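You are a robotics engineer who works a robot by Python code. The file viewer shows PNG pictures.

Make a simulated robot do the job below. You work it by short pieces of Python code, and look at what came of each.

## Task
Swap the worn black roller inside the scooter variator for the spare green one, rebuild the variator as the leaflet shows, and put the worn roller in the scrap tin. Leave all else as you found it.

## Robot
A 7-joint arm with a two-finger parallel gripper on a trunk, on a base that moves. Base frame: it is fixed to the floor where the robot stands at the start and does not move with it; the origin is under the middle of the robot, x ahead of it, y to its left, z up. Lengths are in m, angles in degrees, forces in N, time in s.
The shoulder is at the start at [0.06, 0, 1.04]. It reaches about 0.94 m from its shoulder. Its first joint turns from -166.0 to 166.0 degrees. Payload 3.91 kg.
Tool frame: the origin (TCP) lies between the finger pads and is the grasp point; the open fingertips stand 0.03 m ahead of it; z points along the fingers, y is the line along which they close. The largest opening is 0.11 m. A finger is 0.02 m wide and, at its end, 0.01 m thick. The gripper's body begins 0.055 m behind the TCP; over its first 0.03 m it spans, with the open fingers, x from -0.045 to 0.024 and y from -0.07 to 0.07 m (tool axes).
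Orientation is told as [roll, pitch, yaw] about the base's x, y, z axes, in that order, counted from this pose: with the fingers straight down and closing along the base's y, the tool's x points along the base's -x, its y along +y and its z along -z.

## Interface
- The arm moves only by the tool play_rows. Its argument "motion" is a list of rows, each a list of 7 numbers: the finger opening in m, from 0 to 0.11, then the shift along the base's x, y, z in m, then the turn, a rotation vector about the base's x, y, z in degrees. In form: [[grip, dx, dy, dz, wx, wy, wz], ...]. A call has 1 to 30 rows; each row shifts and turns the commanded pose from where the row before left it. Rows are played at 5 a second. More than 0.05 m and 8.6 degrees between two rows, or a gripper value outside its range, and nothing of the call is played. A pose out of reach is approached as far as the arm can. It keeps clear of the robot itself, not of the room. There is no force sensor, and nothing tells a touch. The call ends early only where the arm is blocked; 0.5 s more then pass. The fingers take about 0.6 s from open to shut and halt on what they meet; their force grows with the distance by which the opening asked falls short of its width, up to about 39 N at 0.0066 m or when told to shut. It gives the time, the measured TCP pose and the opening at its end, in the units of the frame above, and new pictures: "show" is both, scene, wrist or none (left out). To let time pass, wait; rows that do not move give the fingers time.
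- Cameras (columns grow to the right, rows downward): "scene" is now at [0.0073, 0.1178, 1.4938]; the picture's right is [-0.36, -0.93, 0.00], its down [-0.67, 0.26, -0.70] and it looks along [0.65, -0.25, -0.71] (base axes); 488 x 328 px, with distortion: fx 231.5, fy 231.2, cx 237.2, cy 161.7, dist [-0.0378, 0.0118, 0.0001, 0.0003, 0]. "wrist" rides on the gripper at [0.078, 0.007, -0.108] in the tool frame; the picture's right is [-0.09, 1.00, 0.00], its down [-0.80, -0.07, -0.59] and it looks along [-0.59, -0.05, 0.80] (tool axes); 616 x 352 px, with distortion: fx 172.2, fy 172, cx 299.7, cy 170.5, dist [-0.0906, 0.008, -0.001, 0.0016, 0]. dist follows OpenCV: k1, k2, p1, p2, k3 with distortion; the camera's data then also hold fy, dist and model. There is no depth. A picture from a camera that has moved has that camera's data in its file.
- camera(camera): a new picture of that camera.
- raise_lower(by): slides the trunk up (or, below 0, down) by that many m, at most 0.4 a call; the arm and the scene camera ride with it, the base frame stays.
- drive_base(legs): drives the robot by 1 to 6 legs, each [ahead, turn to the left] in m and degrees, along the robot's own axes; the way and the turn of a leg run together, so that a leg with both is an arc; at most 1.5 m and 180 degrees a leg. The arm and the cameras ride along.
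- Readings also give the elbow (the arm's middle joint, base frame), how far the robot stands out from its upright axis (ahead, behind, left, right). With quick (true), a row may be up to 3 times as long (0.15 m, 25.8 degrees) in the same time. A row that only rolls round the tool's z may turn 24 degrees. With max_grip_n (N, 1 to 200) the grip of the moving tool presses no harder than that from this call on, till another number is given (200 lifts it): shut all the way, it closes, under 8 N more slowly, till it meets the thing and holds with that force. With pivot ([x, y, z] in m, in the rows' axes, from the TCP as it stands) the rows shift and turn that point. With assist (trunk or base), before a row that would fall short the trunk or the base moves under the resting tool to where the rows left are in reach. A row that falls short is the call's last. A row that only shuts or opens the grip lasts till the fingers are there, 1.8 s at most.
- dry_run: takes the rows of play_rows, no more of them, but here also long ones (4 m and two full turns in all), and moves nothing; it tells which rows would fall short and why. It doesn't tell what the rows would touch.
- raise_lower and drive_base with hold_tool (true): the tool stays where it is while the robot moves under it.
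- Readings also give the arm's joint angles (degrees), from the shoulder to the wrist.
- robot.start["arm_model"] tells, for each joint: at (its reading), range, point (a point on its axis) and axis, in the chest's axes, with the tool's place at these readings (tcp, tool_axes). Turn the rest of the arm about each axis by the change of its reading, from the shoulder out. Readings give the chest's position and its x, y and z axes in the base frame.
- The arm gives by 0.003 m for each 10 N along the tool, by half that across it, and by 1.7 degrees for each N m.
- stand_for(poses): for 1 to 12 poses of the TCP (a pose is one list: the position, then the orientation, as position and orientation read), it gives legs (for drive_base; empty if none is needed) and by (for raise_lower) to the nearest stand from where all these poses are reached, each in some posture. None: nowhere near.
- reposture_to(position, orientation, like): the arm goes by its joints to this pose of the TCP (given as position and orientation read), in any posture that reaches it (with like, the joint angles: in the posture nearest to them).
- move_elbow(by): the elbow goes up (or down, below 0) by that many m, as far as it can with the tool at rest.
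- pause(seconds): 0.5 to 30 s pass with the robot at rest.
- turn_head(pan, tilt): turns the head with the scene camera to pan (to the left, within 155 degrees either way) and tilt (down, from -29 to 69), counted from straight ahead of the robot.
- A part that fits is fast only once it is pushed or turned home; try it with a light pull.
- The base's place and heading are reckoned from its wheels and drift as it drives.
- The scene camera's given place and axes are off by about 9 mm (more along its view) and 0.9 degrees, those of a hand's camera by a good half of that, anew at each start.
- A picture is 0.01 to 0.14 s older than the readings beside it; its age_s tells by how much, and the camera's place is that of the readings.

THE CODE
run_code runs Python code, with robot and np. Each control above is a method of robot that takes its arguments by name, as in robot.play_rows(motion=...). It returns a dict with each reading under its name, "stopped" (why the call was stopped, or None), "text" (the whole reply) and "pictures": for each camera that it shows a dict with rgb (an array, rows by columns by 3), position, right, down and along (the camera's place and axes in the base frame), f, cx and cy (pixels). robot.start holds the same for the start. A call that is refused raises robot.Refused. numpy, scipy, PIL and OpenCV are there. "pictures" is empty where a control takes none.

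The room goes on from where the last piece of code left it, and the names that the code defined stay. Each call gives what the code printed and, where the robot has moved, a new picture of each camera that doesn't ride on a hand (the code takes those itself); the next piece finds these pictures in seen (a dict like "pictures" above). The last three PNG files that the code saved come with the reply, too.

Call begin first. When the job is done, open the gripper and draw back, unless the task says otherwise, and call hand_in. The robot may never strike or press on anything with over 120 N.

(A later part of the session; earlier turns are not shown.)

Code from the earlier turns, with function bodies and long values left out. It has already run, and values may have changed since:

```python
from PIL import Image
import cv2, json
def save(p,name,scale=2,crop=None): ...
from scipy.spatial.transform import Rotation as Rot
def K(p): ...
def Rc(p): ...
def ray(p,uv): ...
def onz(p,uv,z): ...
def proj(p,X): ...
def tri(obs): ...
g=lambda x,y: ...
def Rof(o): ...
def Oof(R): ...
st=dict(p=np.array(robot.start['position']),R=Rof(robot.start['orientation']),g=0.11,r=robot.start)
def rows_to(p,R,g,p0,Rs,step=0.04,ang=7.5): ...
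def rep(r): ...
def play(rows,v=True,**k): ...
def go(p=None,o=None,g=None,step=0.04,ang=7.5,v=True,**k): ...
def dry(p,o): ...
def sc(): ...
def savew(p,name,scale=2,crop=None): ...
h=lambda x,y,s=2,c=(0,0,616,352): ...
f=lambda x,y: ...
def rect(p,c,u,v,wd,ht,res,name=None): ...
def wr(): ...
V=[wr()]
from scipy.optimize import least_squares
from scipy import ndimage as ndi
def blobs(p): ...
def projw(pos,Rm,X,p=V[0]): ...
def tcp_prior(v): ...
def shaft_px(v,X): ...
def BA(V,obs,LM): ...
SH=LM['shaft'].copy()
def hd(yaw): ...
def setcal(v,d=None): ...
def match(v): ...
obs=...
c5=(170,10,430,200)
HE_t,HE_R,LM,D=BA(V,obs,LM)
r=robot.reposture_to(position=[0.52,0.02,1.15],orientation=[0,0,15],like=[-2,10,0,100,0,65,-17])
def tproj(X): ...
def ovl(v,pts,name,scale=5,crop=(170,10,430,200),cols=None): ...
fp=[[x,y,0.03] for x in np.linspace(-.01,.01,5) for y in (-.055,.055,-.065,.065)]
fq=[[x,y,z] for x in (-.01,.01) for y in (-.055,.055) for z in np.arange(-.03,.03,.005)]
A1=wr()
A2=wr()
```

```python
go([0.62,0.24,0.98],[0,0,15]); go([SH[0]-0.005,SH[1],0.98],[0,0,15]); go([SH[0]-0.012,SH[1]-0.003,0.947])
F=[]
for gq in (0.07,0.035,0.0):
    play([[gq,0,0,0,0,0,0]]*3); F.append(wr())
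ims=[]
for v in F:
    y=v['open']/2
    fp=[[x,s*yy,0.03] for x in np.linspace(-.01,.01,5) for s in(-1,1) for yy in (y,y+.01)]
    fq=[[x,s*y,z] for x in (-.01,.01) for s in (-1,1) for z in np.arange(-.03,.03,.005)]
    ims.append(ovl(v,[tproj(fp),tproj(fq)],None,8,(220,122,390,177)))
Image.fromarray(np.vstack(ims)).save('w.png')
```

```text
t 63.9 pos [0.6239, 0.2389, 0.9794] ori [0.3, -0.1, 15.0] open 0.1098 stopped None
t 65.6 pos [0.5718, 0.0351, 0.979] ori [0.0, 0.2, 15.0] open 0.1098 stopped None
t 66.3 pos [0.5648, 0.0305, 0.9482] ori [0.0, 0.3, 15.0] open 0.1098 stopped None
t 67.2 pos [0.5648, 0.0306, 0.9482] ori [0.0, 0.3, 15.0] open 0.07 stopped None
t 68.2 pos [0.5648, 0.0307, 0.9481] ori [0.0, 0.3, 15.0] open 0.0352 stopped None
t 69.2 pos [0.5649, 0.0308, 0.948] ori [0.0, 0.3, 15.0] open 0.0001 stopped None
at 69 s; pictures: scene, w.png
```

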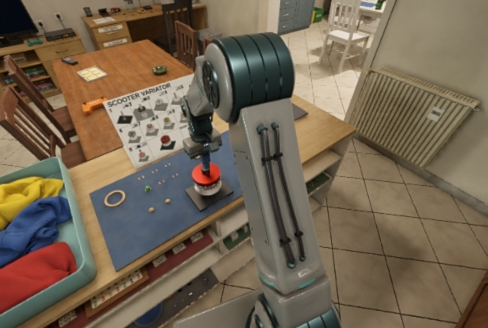

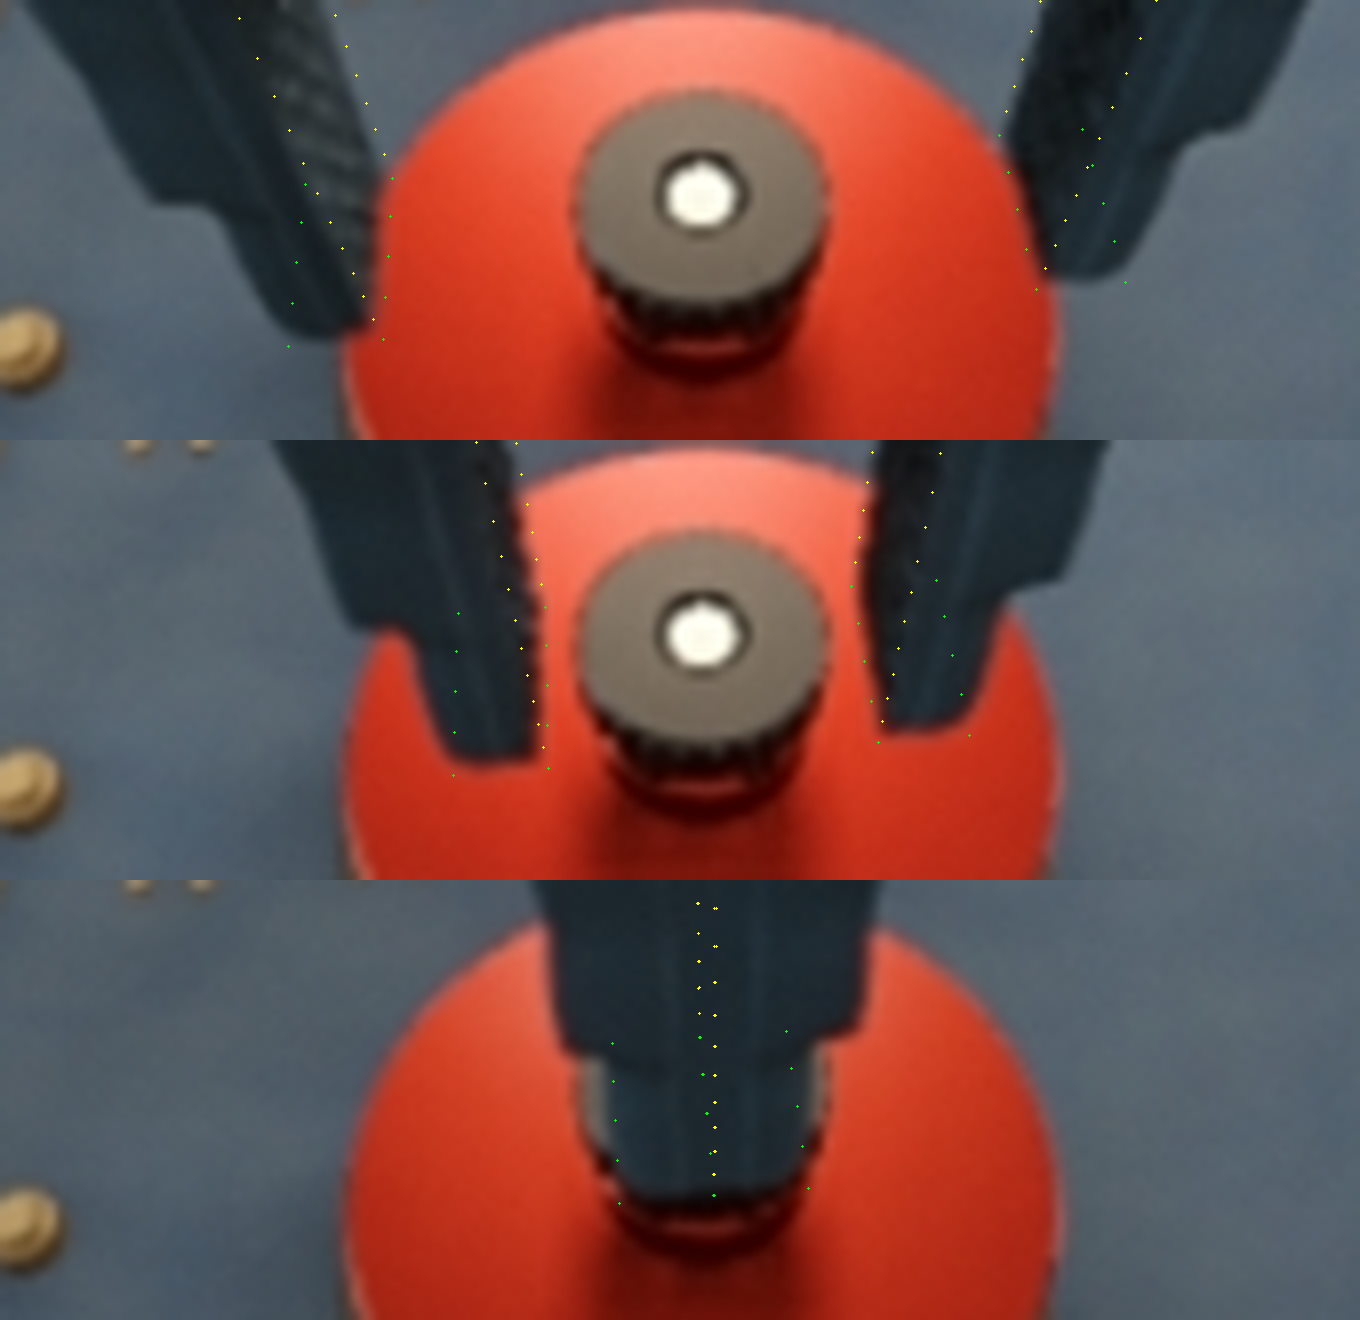

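```python
def circ(c,r,z,n=60): 
    a=np.linspace(0,2*np.pi,n,endpoint=False); return np.c_[c[0]+r*np.cos(a),c[1]+r*np.sin(a),np.full(n,z)]
def pj(q,X): return projw(q['position'],Rc(q),np.array(X,float))
def rz_side(q,uv,c=SH):
    # closest approach of the ray to the vertical axis: radius and height (silhouette point)
    o,d=ray(q,uv); t=np.dot(c[:2]-o[:2],d[:2])/np.dot(d[:2],d[:2]); X=o+t*d; return round(np.linalg.norm(X[:2]-c[:2]),4),round(X[2],4)
def z_front(q,uv,r,c=SH):
    o,d=ray(q,uv); a=d[:2]@d[:2]; b=2*(o[:2]-c[:2])@d[:2]; cc=(o[:2]-c[:2])@(o[:2]-c[:2])-r*r; t=(-b-np.sqrt(b*b-4*a*cc))/(2*a); return round((o+t*d)[2],4)
SH=np.array([0.578,0.034,0.9035])
q=setcal(V[12],D[12]); H=lambda x,y:h(x,y,5,c5)
for n,u in dict(nutL=(560,350),nutR=(746,345),hubL=(575,445),hubR=(740,440),wL=(583,408),wR=(725,400),covL=(373,520),covR=(949,490),lowL=(392,730),lowR=(956,700)).items(): print(n,rz_side(q,H(*u)))
for n,u,r in [('nuttop',(655,340),.0148),('knurlbot',(655,396),.0148),('wtop',(655,420),.011),('wbot',(655,429),.011),('hubtop',(655,440),.0133),('hubbot',(657,492),.0133),('covtop',(665,610),.046),('covbot',(665,755),.046),('facebot',(665,868),.047)]: print(n,z_front(q,H(*u),r))
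im1=ovl(V[12],[pj(q,circ(SH,.0148,.9035)),pj(q,circ(SH,.0148,.8945)),pj(q,circ(SH,.011,.8895)),pj(q,circ(SH,.0133,.8875))],None,16,(275,105,325,145))
q=setcal(V[13],D[13])
im2=ovl(V[13],[],None,16,(275,105,325,145))
Image.fromarray(np.hstack([im1,im2])).save('w.png')
```

```text
nutL (np.float64(0.016), np.float64(0.9001))
nutR (np.float64(0.0169), np.float64(0.8987))
hubL (np.float64(0.0146), np.float64(0.8831))
hubR (np.float64(0.0147), np.float64(0.8818))
wL (np.float64(0.0127), np.float64(0.8895))
wR (np.float64(0.0125), np.float64(0.889))
covL (np.float64(0.0492), np.float64(0.8773))
covR (np.float64(0.0496), np.float64(0.8752))
lowL (np.float64(0.0493), np.float64(0.8416))
lowR (np.float64(0.0492), np.float64(0.8391))
nuttop 0.9033
knurlbot 0.8943
wtop 0.8893
wbot 0.8878
hubtop 0.8867
hubbot 0.878
covtop 0.875
covbot 0.8555
facebot 0.8403
at 69 s; pictures: w.png
```

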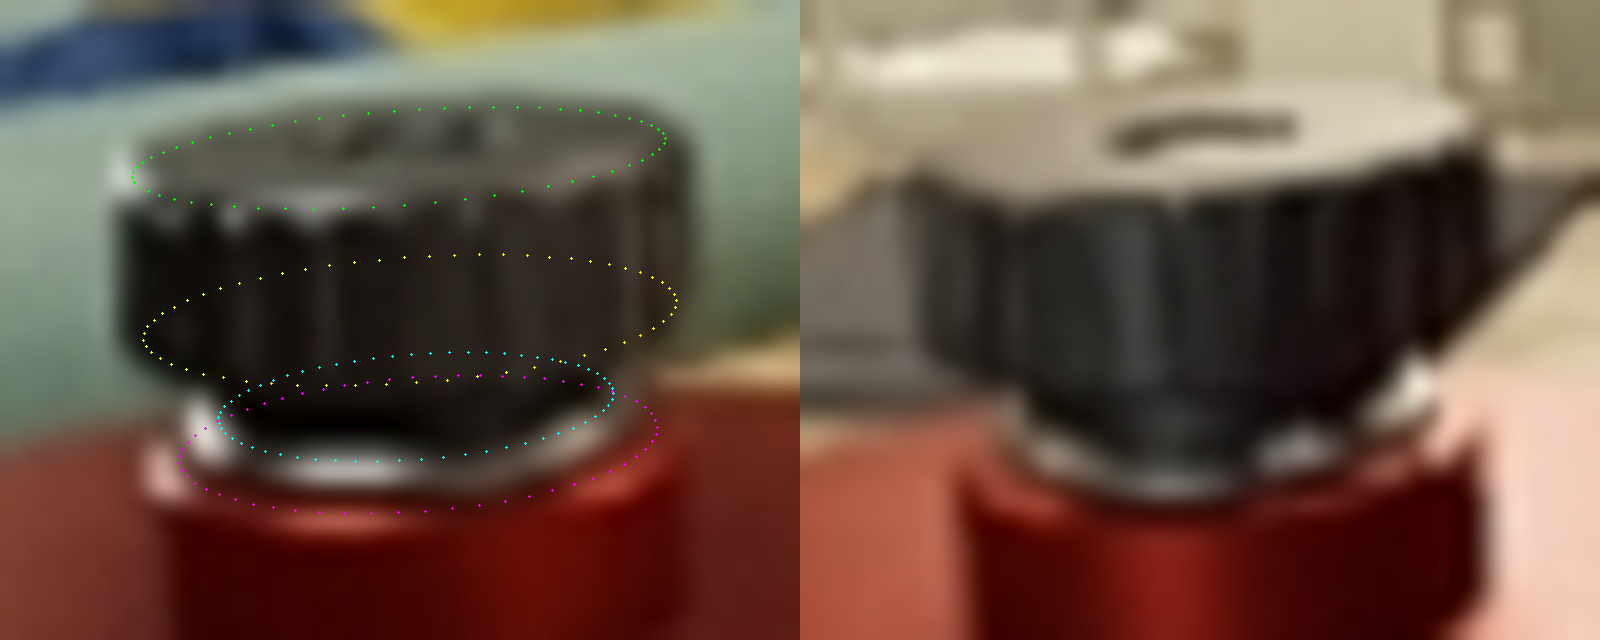

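```python
def loc(v,use=True):
    pt,Rt=tcp_prior(v); m=match(v) if use else []
    if not m: return setcal(v)
    X=np.array([LM[a] for a,b,c in m]); U=np.array([b for a,b,c in m])
    def res(d):
        R_=Rot.from_rotvec(d[3:]).as_matrix()@Rt
        return np.r_[d[:3]/0.0005,d[3:]/0.001,((projw(pt+d[:3]+R_@HE_t,R_@HE_R,X)-U)/0.5).ravel()]
    s=least_squares(res,np.zeros(6),loss='soft_l1',x_scale=1e-3); q=setcal(v,s.x); q['n']=len(m); q['d']=s.x; return q
def look(): return loc(wr())
def yaw_now(): return st['yaw']
def turn(yaw,dz=0,g=None,step=20,v=True,**k):
    d=yaw-st['yaw']; n=max(1,int(np.ceil(abs(d)/step))); g=st['g'] if g is None else g
    r=play([[g,0,0,dz/n,0,0,d/n]]*n,v,**k); st['yaw']=yaw if not r['stopped'] else yaw+((r['orientation'][2]-yaw+180)%360-180); return r
def grip(g,n=2,**k): return play([[g,0,0,0,0,0,0]]*n,**k)
st['yaw']=15
go([SH[0],SH[1],0.955],g=0.05); turn(-140)
go([SH[0],SH[1],0.924],step=0.01)
q=look(); print(q['T'],q.get('n'),q.get('d'),st['r']['joint angles'])
ovl(q,[pj(q,circ(SH,.016,.9035)),pj(q,circ(SH,.004,.903,20))],'w.png',8,(220,100,390,200));
```

```text
t 70.0 pos [0.5779, 0.0337, 0.9571] ori [0.0, 0.3, 15.0] open 0.0501 stopped None
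t 72.2 pos [0.5785, 0.0347, 0.9558] ori [0.2, 0.2, -140.4] open 0.0501 stopped None
t 73.4 pos [0.5779, 0.0356, 0.9251] ori [0.2, 0.1, -140.1] open 0.0501 stopped None
[0.5779 0.0349 0.9248] 3 [ 0.0004  0.      0.      0.     -0.0002 -0.0002] [-26.4, 36.1, -30.8, 100.3, 23.1, 49.8, 125.5]
at 73 s; pictures: scene, w.png
```

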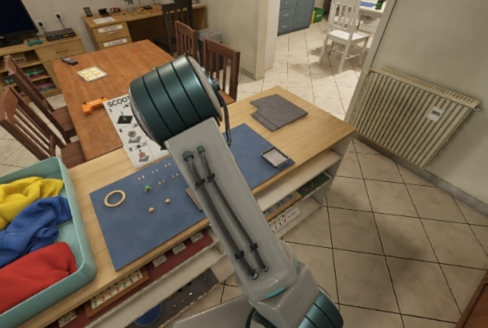

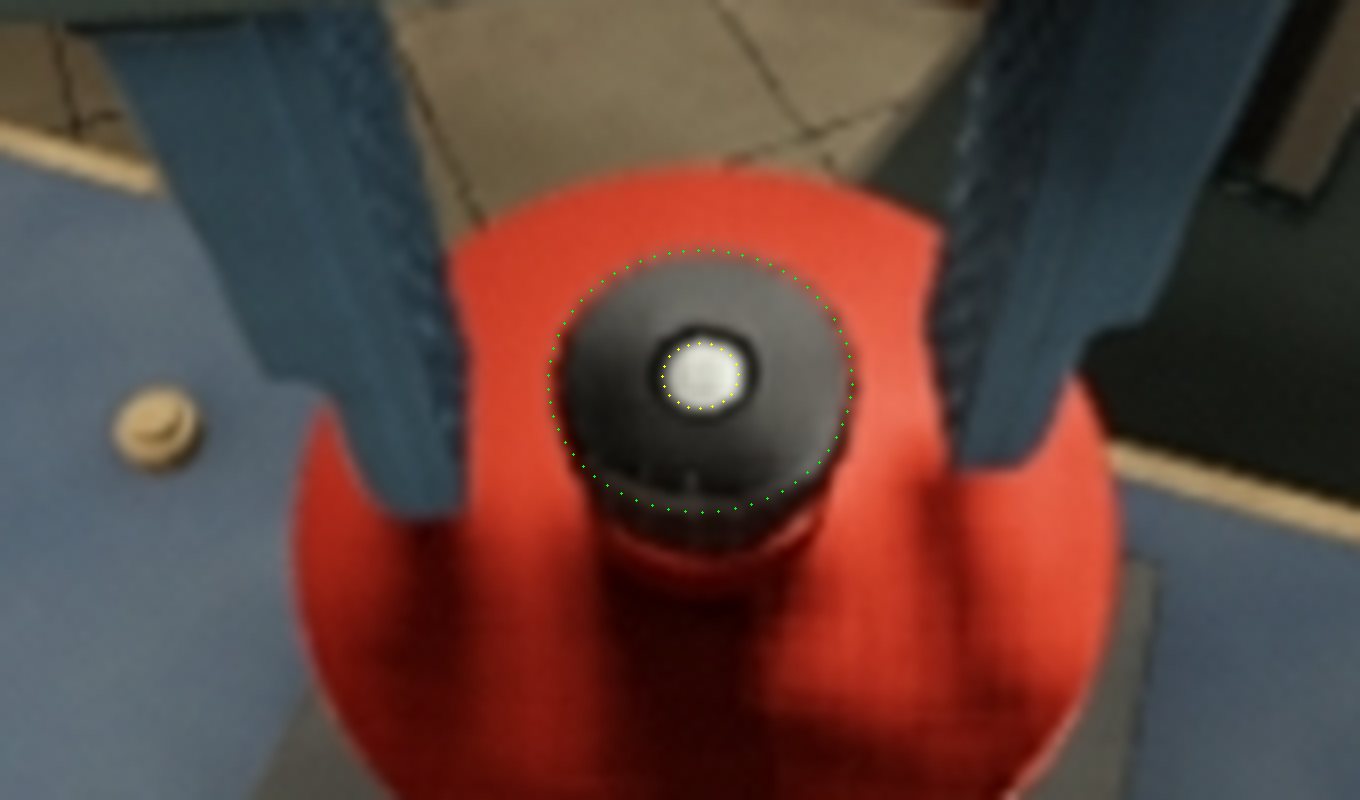

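```python
go([SH[0],SH[1]-0.0005,0.922]); B0=look()
grip(0.0,3,max_grip_n=25); B1=look()
turn(-100,dz=0.0002,step=10); B2=look()
def top(q,z=0.772,c=None,size=0.24,res=0.0004):
    c=SH if c is None else c
    return rect(q,[c[0],c[1],z],[0,-1,0],[-1,0,0],size,size,res)
Image.fromarray(np.hstack([top(B0),top(B2)])).save('w.png')
print(B0['T'],B1['T'],B2['T'])
```

```text
t 73.9 pos [0.5786, 0.0341, 0.9231] ori [0.1, 0.1, -140.1] open 0.0501 stopped None
t 75.5 pos [0.5784, 0.0345, 0.9229] ori [0.1, 0.1, -140.1] open 0.0292 stopped None
t 77.1 pos [0.5785, 0.0345, 0.9231] ori [0.3, 0.2, -100.1] open 0.0292 stopped None
[0.578  0.0341 0.9226] [0.5779 0.0345 0.9224] [0.578  0.0342 0.9225]
at 77 s; pictures: scene, w.png
```

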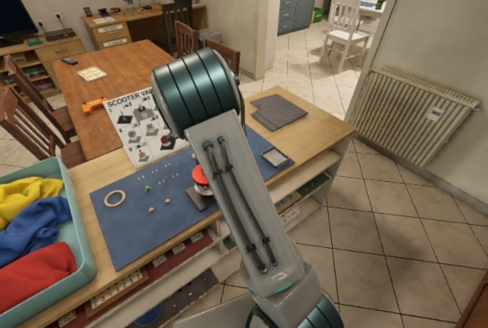

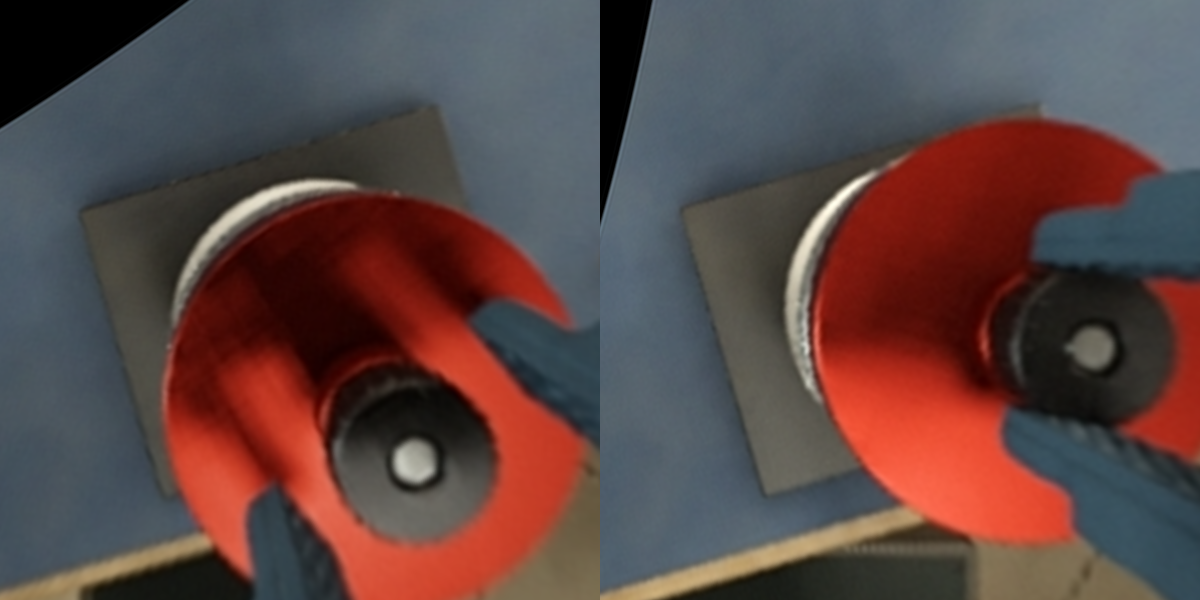

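```python
turn(160,dz=0.0015,step=15); B3=look(); print(B3['T'],st['r']['joint angles'])
grip(0.05); B4=look(); print(B4['T'])
turn(-140); B5=look(); print(B5['T'])
cr=(265,125,335,185)
ims=[ovl(q,[pj(q,circ(SH,.015,.9035)),pj(q,circ(SH,.004,.903,20))],None,9,cr) for q in (B0,B3,B4,B5)]
Image.fromarray(np.vstack([np.hstack(ims[:2]),np.hstack(ims[2:])])).save('w.png')
```

```text
t 81.2 pos [0.5781, 0.0359, 0.9225] ori [0.2, -0.2, 160.4] open 0.0292 stopped None
[0.5785 0.0347 0.9231] [25.4, 39.3, 40.7, 100.2, -31.4, 52.6, -131.7]
t 82.6 pos [0.5794, 0.0348, 0.925] ori [0.2, -0.2, 159.8] open 0.0501 stopped None
[0.5791 0.0344 0.9246]
t 86.0 pos [0.5778, 0.0332, 0.9244] ori [0.1, 0.3, -140.4] open 0.0501 stopped None
[0.5775 0.0334 0.9238]
at 86 s; pictures: scene, w.png
```

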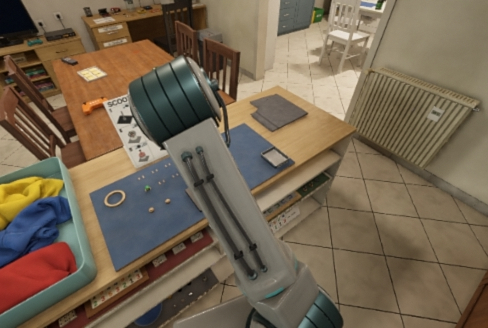

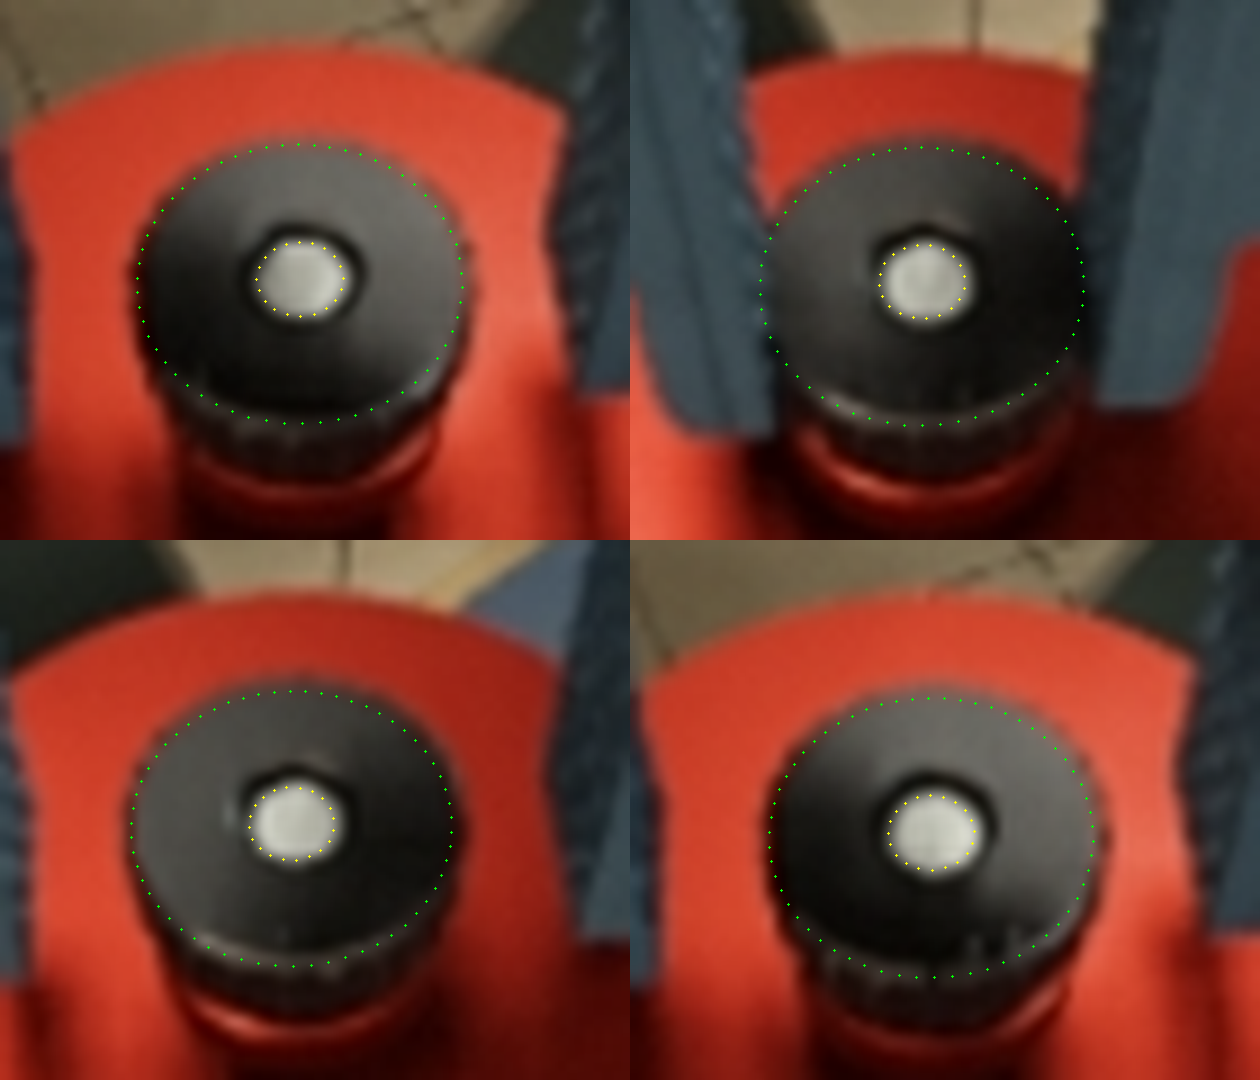

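```python
def samp(q,X):
    U=pj(q,X); im=q['rgb'].astype('f4')
    return np.stack([ndi.map_coordinates(im[...,c],[U[:,1],U[:,0]],order=3) for c in range(3)],1)
def nut_h(q):
    # far rim of the nut top against the red cover, and far rim of the cover as a reference
    fw=-q['TR'][:,0]; a0=np.arctan2(fw[1],fw[0]); out=[]
    for r,zs,sg in ((0.0152,np.arange(0.896,0.926,0.0002),1),(0.049,np.arange(0.868,0.886,0.0002),-1)):
        e=[]
        for a in a0+np.radians([-14,-7,0,7,14] if sg==1 else [-6,-3,0,3,6]):
            c=samp(q,np.c_[np.full(len(zs),SH[0]+r*np.cos(a)),np.full(len(zs),SH[1]+r*np.sin(a)),zs]); d=ndi.gaussian_filter1d(sg*(c[:,0]-c[:,1]),3,order=1); e.append(zs[d.argmax()])
        out.append(np.mean(e))
    return np.array(out)
for q in (B0,B3,B4,B5): print(nut_h(q))
tot=300
def stroke(z,dz=0.0015):
    global tot
    go([SH[0],SH[1],z],v=False); grip(0.0,1,v=False); turn(160,dz=dz,step=20,v=False); a=look(); grip(0.05,1,v=False); turn(-140,step=24,v=False); b=look(); tot+=300
    print(tot,'held',a['T'],a['open'],'cmd',a['cp'][2].round(4),nut_h(a),'free',b['T'],nut_h(b)); return a,b
a,b=stroke(0.9235); a,b=stroke(0.9247)
Image.fromarray(np.hstack([ovl(q,[pj(q,circ(SH,.015,.9035)),pj(q,circ(SH,.004,.903,20))],None,9,cr) for q in (a,b)])).save('w.png')
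```

```text
[0.9042 0.878 ]
[0.9053 0.8778]
[0.9055 0.8781]
[0.9054 0.8783]
600 held [0.5774 0.0348 0.9257] 0.031 cmd 0.925 [0.9071 0.8783] free [0.5769 0.0343 0.9256] [0.9068 0.8786]
900 held [0.5778 0.0344 0.9265] 0.0309 cmd 0.9262 [0.908  0.8781] free [0.5776 0.0344 0.9279] [0.9079 0.8785]
at 103 s; pictures: scene, w.png
```

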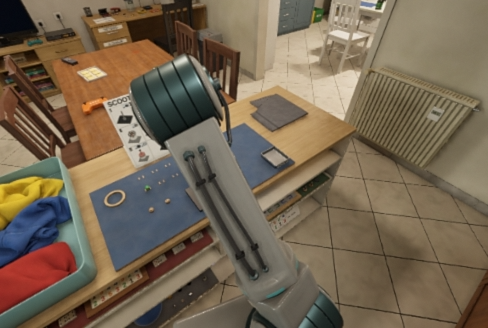

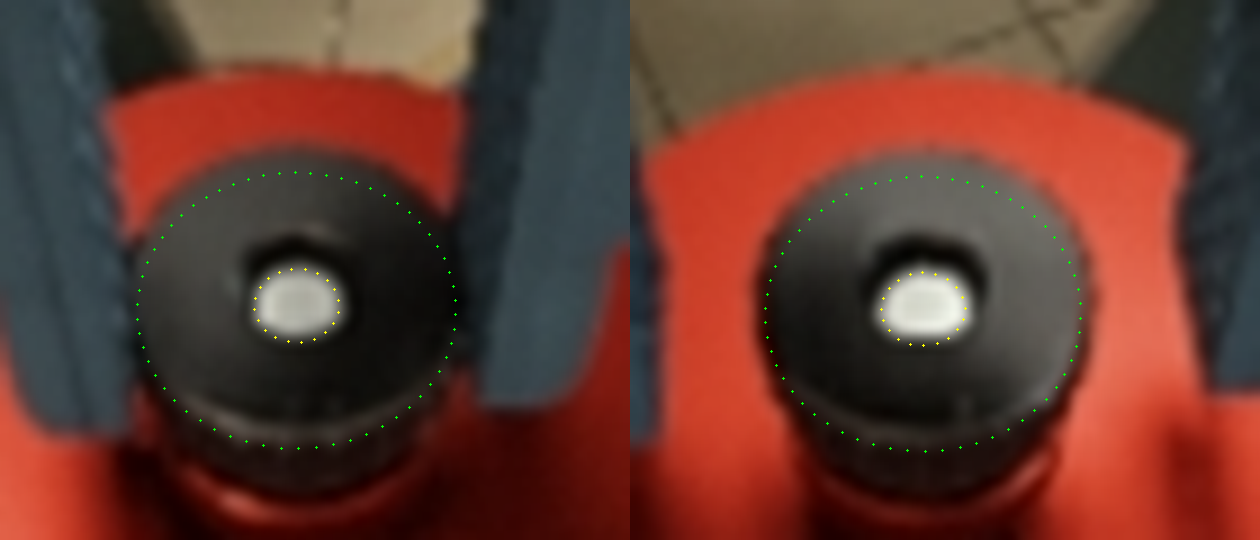

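```python
def stroke2():
    global tot
    z=0.922+tot/360*0.0015
    go([SH[0],SH[1],z],v=False); grip(0.0,2,v=False); turn(160,dz=0.0015,step=20,v=False); a=look(); tot+=300
    go(st['p']+[0,0,0.002],v=False); c=look()
    ha,hc=nut_h(a),nut_h(c); exp=0.9042+tot/360*0.0015
    print(tot,'held',a['T'],a['open'],ha,'pulled',c['T'],hc,'exp',round(exp,4))
    if hc[0]-(hc[1]-0.8782)-exp>0.0011: return True,c
    go(st['p']-[0,0,0.002],v=False); grip(0.05,1,v=False); turn(-140,step=24,v=False); return False,c
for i in range(3):
    free,c=stroke2()
    if free: break
ovl(c,[pj(c,circ(SH,.015,.9035))],'w.png',8,(240,110,360,200));
```

```text
1200 held [0.5776 0.0345 0.9287] 0.0291 [0.9098 0.8784] pulled [0.5774 0.0344 0.9288] [0.9102 0.8787] exp 0.9092
1500 held [0.5779 0.034  0.9291] 0.0307 [0.9101 0.8779] pulled [0.5781 0.0343 0.9308] [0.9118 0.8778] exp 0.9104
at 119 s; pictures: scene, w.png
```

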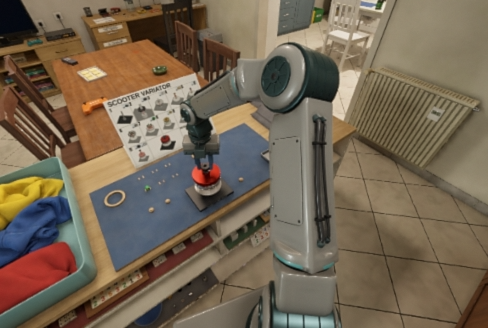

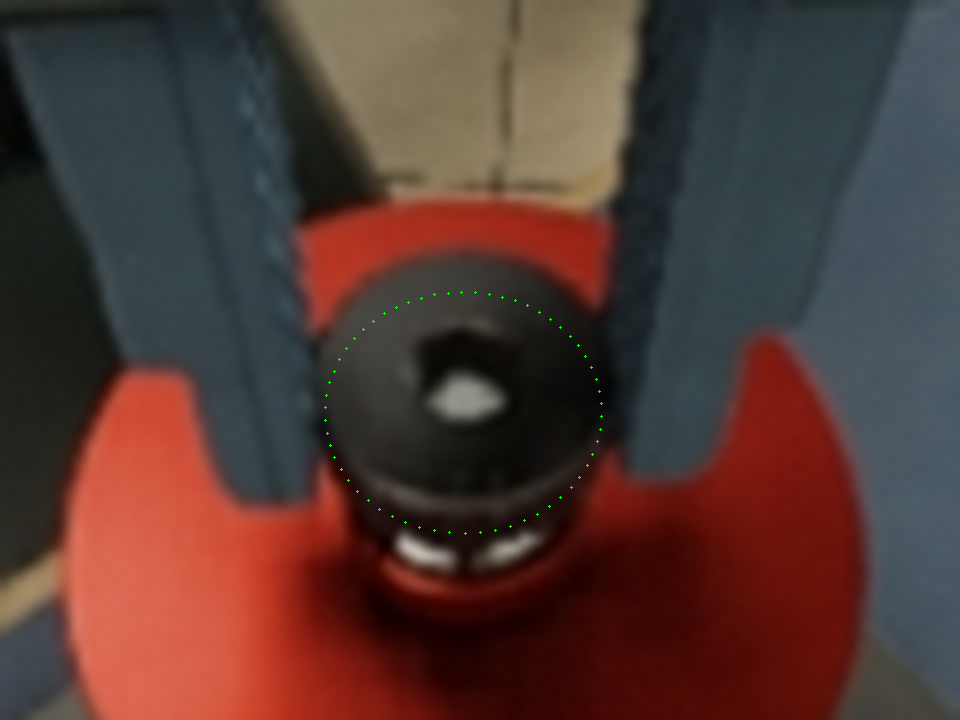

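```python
go(st['p']+[0,0,0.003]); c=look(); print(c['T'],nut_h(c))
if c['T'][2]>0.9328:
    go(st['p']+[0,0,0.025],step=0.004); c=look(); print(c['T'])
savew(c,'w.png',8,(240,90,360,200))
```

```text
t 119.4 pos [0.5773, 0.0345, 0.9342] ori [0.0, -0.1, 159.8] open 0.0307 stopped None
[0.5783 0.0344 0.9341] [0.9148 0.8781]
t 121.2 pos [0.5764, 0.0343, 0.9595] ori [0.0, -0.1, 159.9] open 0.0307 stopped None
[0.5769 0.0341 0.9596]
at 121 s; pictures: scene, w.png
```

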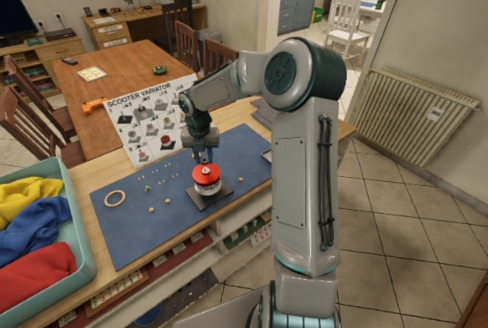

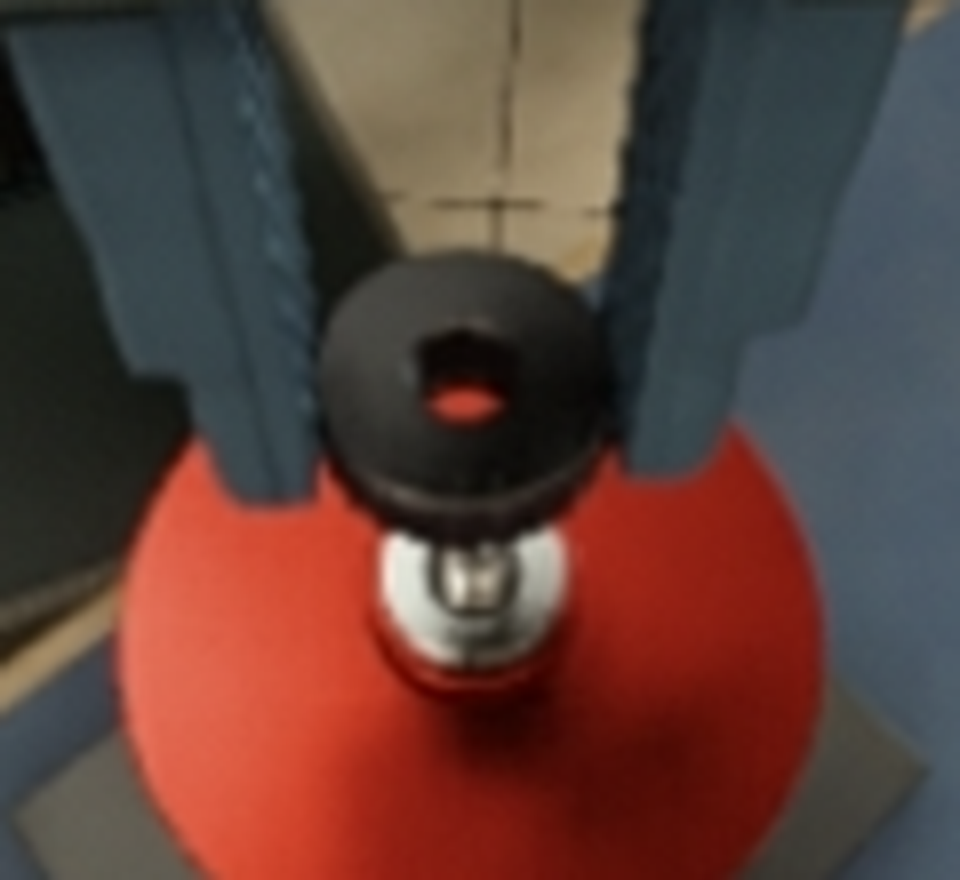

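```python
NUT=np.array([0.665,-0.085])
go(st['p']+[0,0,0.02],v=False); turn(15,v=False)
go([*NUT,0.97],v=False); go([*NUT,0.83],v=False); go([*NUT,0.803],step=0.01)
def probe(z_end,dz=0.001,lim=0.0013,v=True):
    base=None; log=[]
    for k in range(60):
        q=look(); e=q['T'][2]-st['p'][2]; log.append((round(st['p'][2],4),round(q['T'][2],4)))
        if base is None: base=e
        if e-base>lim or st['p'][2]-dz<z_end-1e-6: break
        base=min(base,e) if k<2 else base
        go(st['p']-[0,0,dz],v=False)
    if v: print(log)
    return q
q=probe(0.790)
savew(q,'w.png',6,(210,70,390,200))
```

```text
t 127.6 pos [0.6617, -0.0822, 0.8063] ori [0.2, 0.0, 14.9] open 0.0307 stopped None
[(np.float64(0.803), np.float64(0.8058)), (np.float64(0.802), np.float64(0.8038)), (np.float64(0.801), np.float64(0.8025)), (np.float64(0.8), np.float64(0.801)), (np.float64(0.799), np.float64(0.7996)), (np.float64(0.798), np.float64(0.7992)), (np.float64(0.797), np.float64(0.7987)), (np.float64(0.796), np.float64(0.7971)), (np.float64(0.795), np.float64(0.7972)), (np.float64(0.794), np.float64(0.7954)), (np.float64(0.793), np.float64(0.7949)), (np.float64(0.792), np.float64(0.7949)), (np.float64(0.791), np.float64(0.7949))]
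at 133 s; pictures: scene, w.png
```

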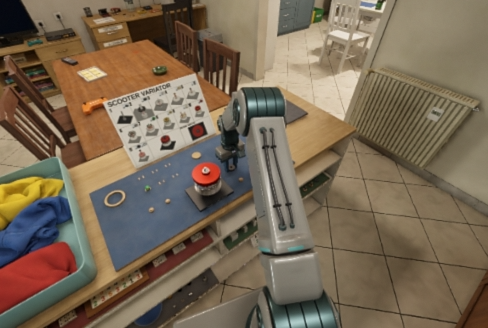

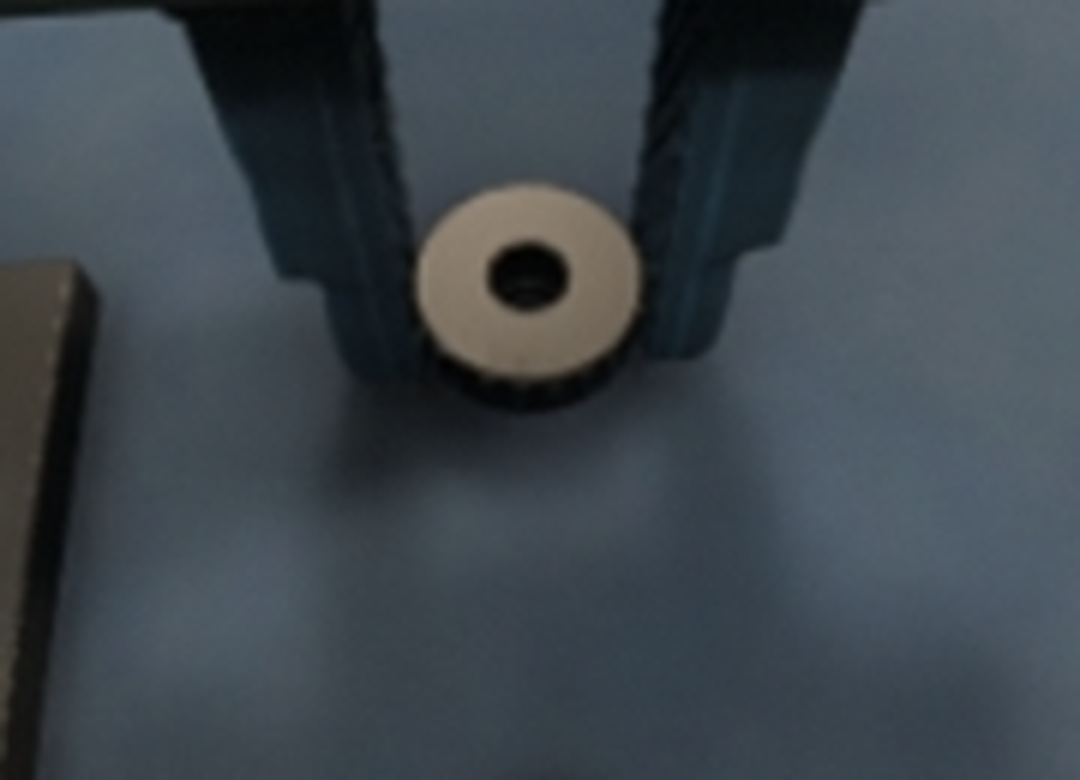

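```python
go(st['p']+[0,0,0.002],v=False); q=look(); NUT_T=q['T'].copy(); print(NUT_T)
grip(0.05,2,v=False); go(st['p']+[0,0,0.04],step=0.01,v=False); go([*NUT,0.97],v=False)
go(np.array([SH[0],SH[1],0.97]),g=0.07,v=False)
go(np.array([SH[0],SH[1],0.93])-0.02*hd(15),[0,-50,15],step=0.02); C1=look(); print(st['r']['joint angles'])
ovl(C1,[],'w.png',14,(255,95,345,165))
go(np.array([SH[0],SH[1],0.945]),[0,0,15],step=0.02); C2=look(); print(st['r']['joint angles'])
ovl(C2,[],'w2.png',14,(262,110,352,180));
```

```text
[ 0.6644 -0.085   0.7949]
t 140.1 pos [0.5587, 0.0313, 0.9302] ori [0.1, -50.1, 14.7] open 0.0698 stopped None
[33.3, 27.7, 35.8, 135.5, -3.3, -26.2, -19.0]
t 141.9 pos [0.5765, 0.0332, 0.9459] ori [0.2, 0.0, 14.9] open 0.0698 stopped None
[-1.2, 30.8, 3.2, 99.2, -1.9, 50.1, -9.8]
at 142 s; pictures: scene, w.png, w2.png
```

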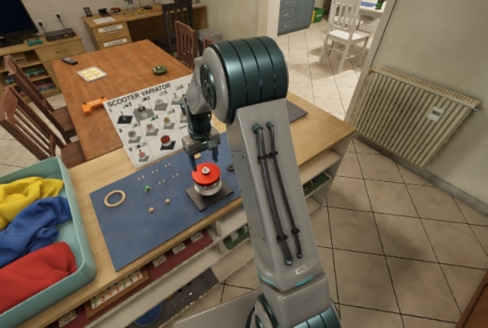

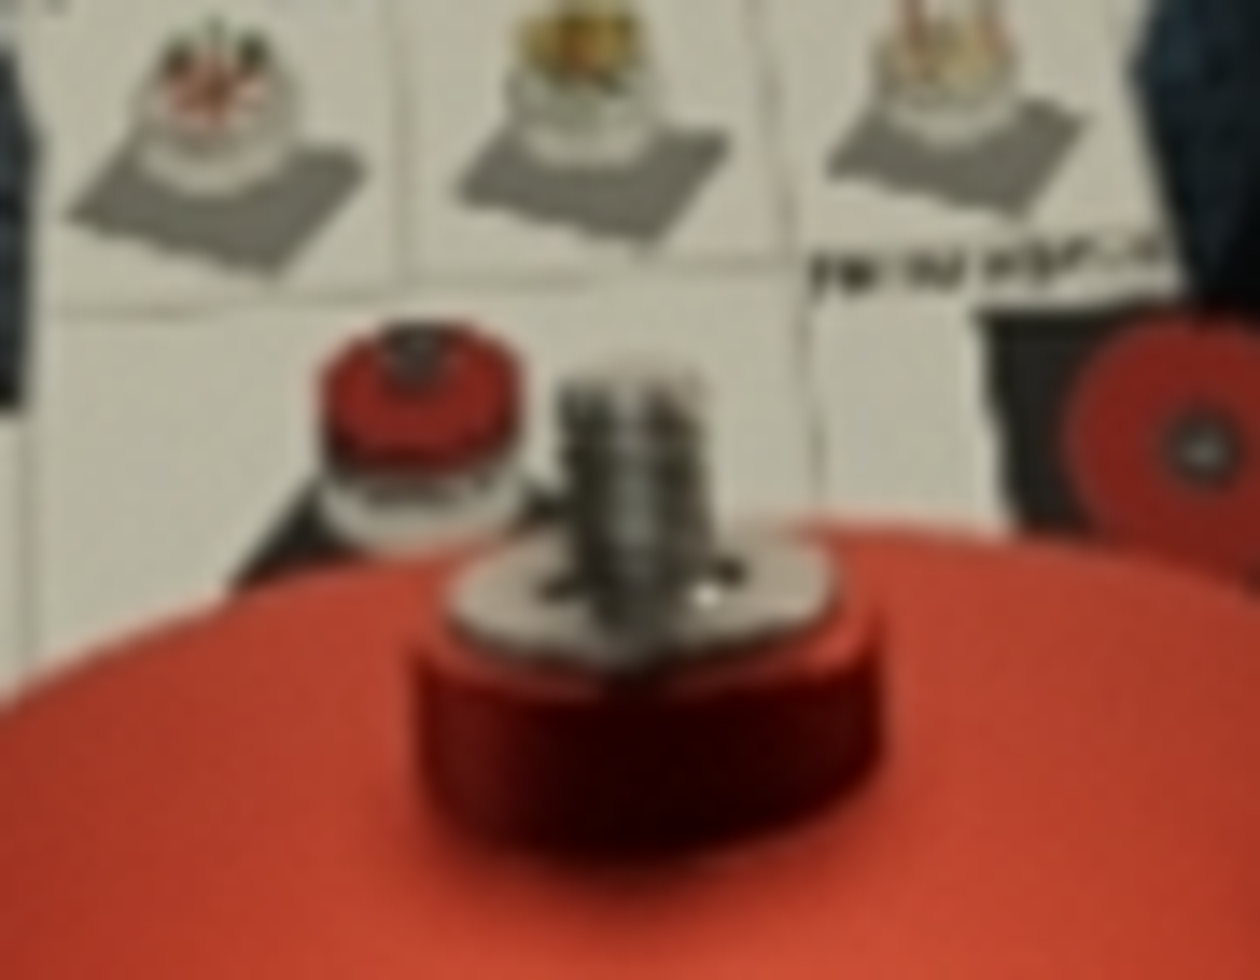

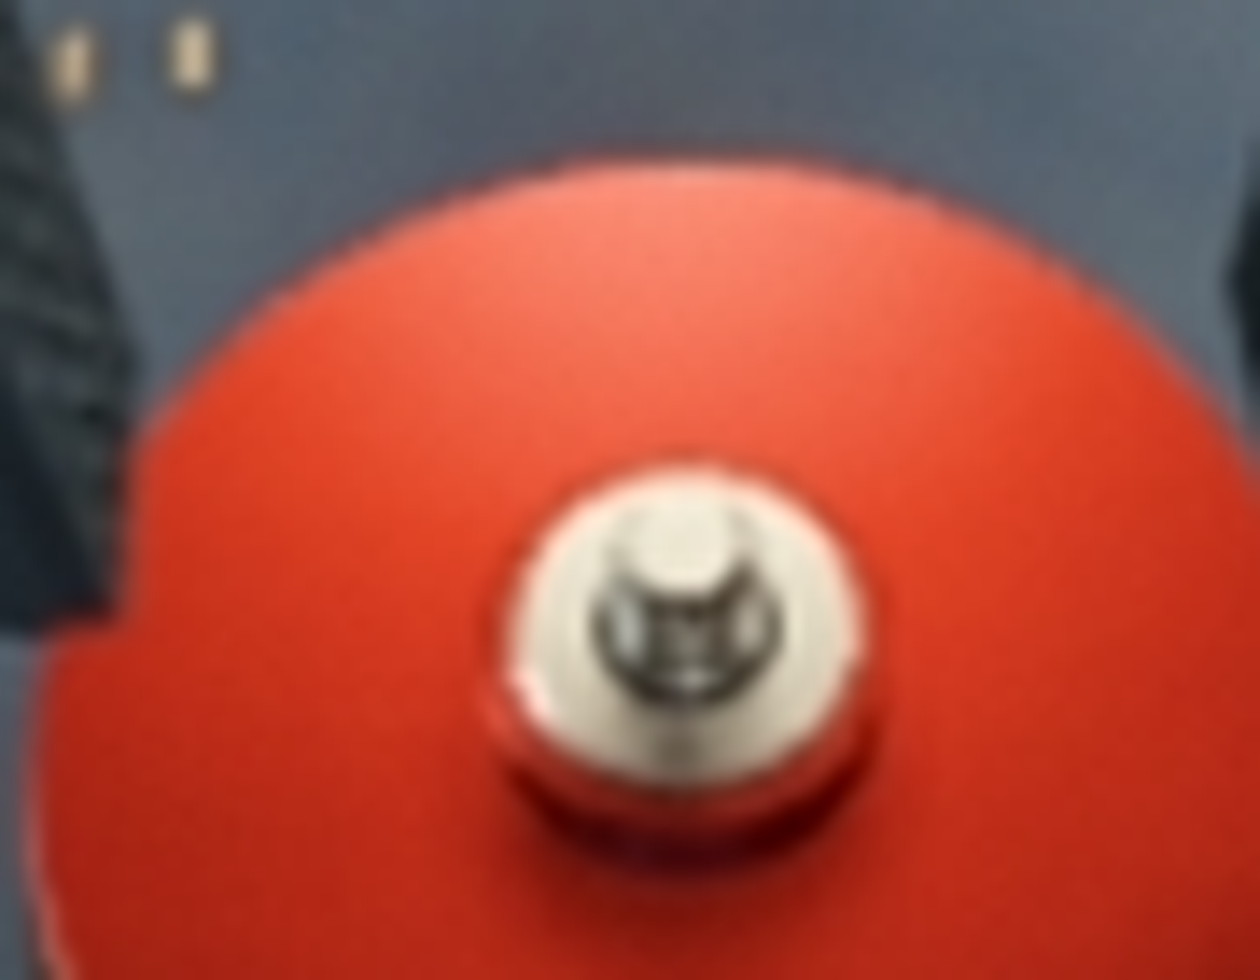

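```python
cC=(255,95,345,165);Hc=lambda x,y:h(x,y,14,cC)
for n,u in dict(wL=(445,604),wR=(838,574),hubL=(415,660),hubR=(885,625),shL=(558,420),shR=(706,410),top=(632,378)).items(): print(n,rz_side(C1,Hc(*u)))
for n,u,r in [('wtop',(655,655),.0125),('wbot',(655,675),.0125),('hubtop',(655,700),.0147),('hubbot',(660,858),.0147)]: print(n,z_front(C1,Hc(*u),r))
def servo(t,tol=0.0004,n=5,mask=(1,1,1),v=True):
    t=np.array(t,float); mask=np.array(mask)
    for k in range(n):
        q=look(); e=(t-q['T'])*mask
        if np.abs(e).max()<tol: break
        go(st['p']+e*0.8,v=False)
    else: q=look()
    if v: print('servo',k,q['T'],'err',(t-q['T'])*1e3,'cmd',st['p'])
    return q
go(g=0.036,v=False); go([SH[0],SH[1],0.921],step=0.008,v=False)
q=servo([SH[0],SH[1],0.9176],tol=0.0003)
ovl(q,[pj(q,circ(SH,.0125,.889)),pj(q,circ(SH,.004,.903,20))],'w.png',12,(255,110,355,185));
```

```text
wL (np.float64(0.0128), np.float64(0.8894))
wR (np.float64(0.0118), np.float64(0.8895))
hubL (np.float64(0.0149), np.float64(0.886))
hubR (np.float64(0.0146), np.float64(0.8862))
shL (np.float64(0.005), np.float64(0.9003))
shR (np.float64(0.0042), np.float64(0.9003))
top (np.float64(0.0002), np.float64(0.9026))
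wtop 0.8894
wbot 0.8882
hubtop 0.8876
hubbot 0.8782
servo 1 [0.5781 0.034  0.9174] err [-0.1402  0.0015  0.2088] cmd [0.578  0.034  0.9171]
at 145 s; pictures: scene, w.png
```

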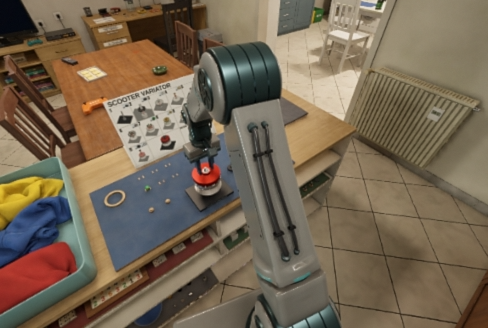

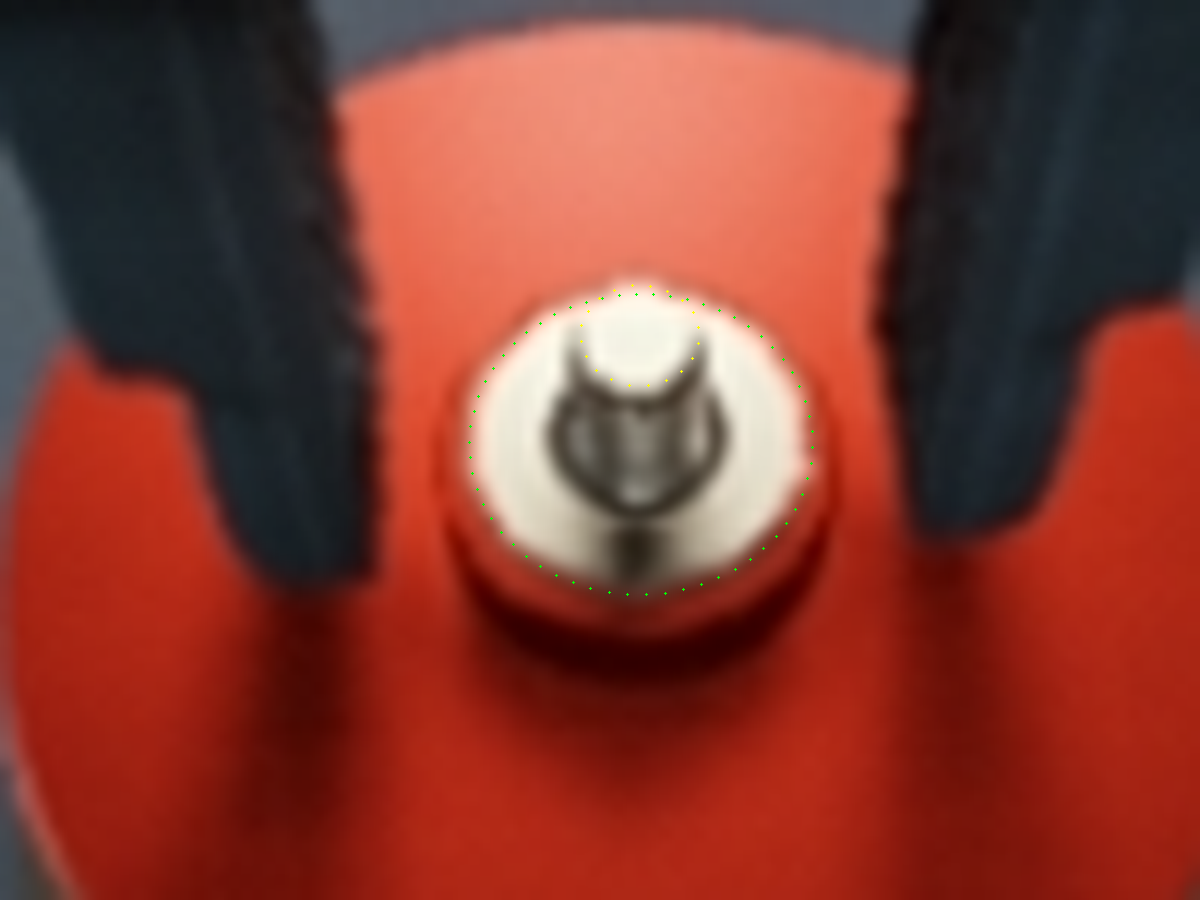

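```python
grip(0.018,3,max_grip_n=7); q=look(); print(q['T'])
ovl(q,[],'w.png',12,(255,110,355,185));
```

```text
t 146.7 pos [0.5783, 0.0352, 0.9173] ori [0.2, 0.1, 14.9] open 0.0226 stopped None
[0.5783 0.0342 0.9173]
at 147 s; pictures: scene, w.png
```

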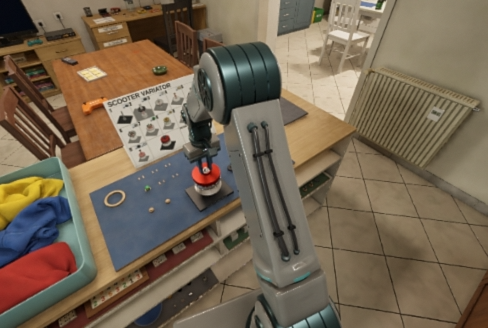

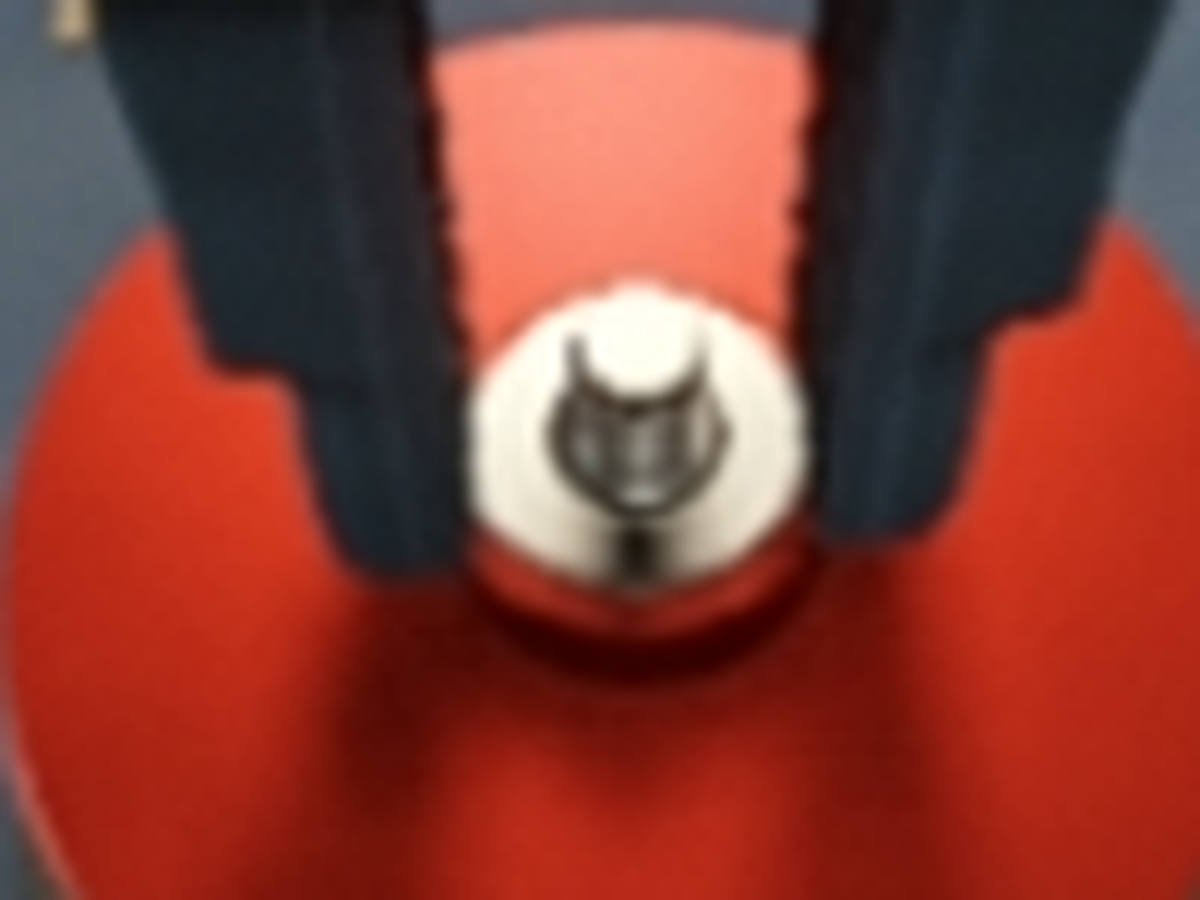

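```python
go(st['p']+[0,0,0.007],step=0.002); robot.pause(seconds=1); grip(0.018,1); q=look(); print(q['T'])
ovl(q,[],'w.png',12,(255,110,355,185));
```

```text
t 147.9 pos [0.5781, 0.035, 0.9261] ori [0.2, 0.1, 14.9] open 0.0229 stopped None
t 149.2 pos [0.5781, 0.035, 0.9261] ori [0.2, 0.1, 14.9] open 0.0229 stopped None
[0.578  0.0345 0.9253]
at 149 s; pictures: scene, w.png
```

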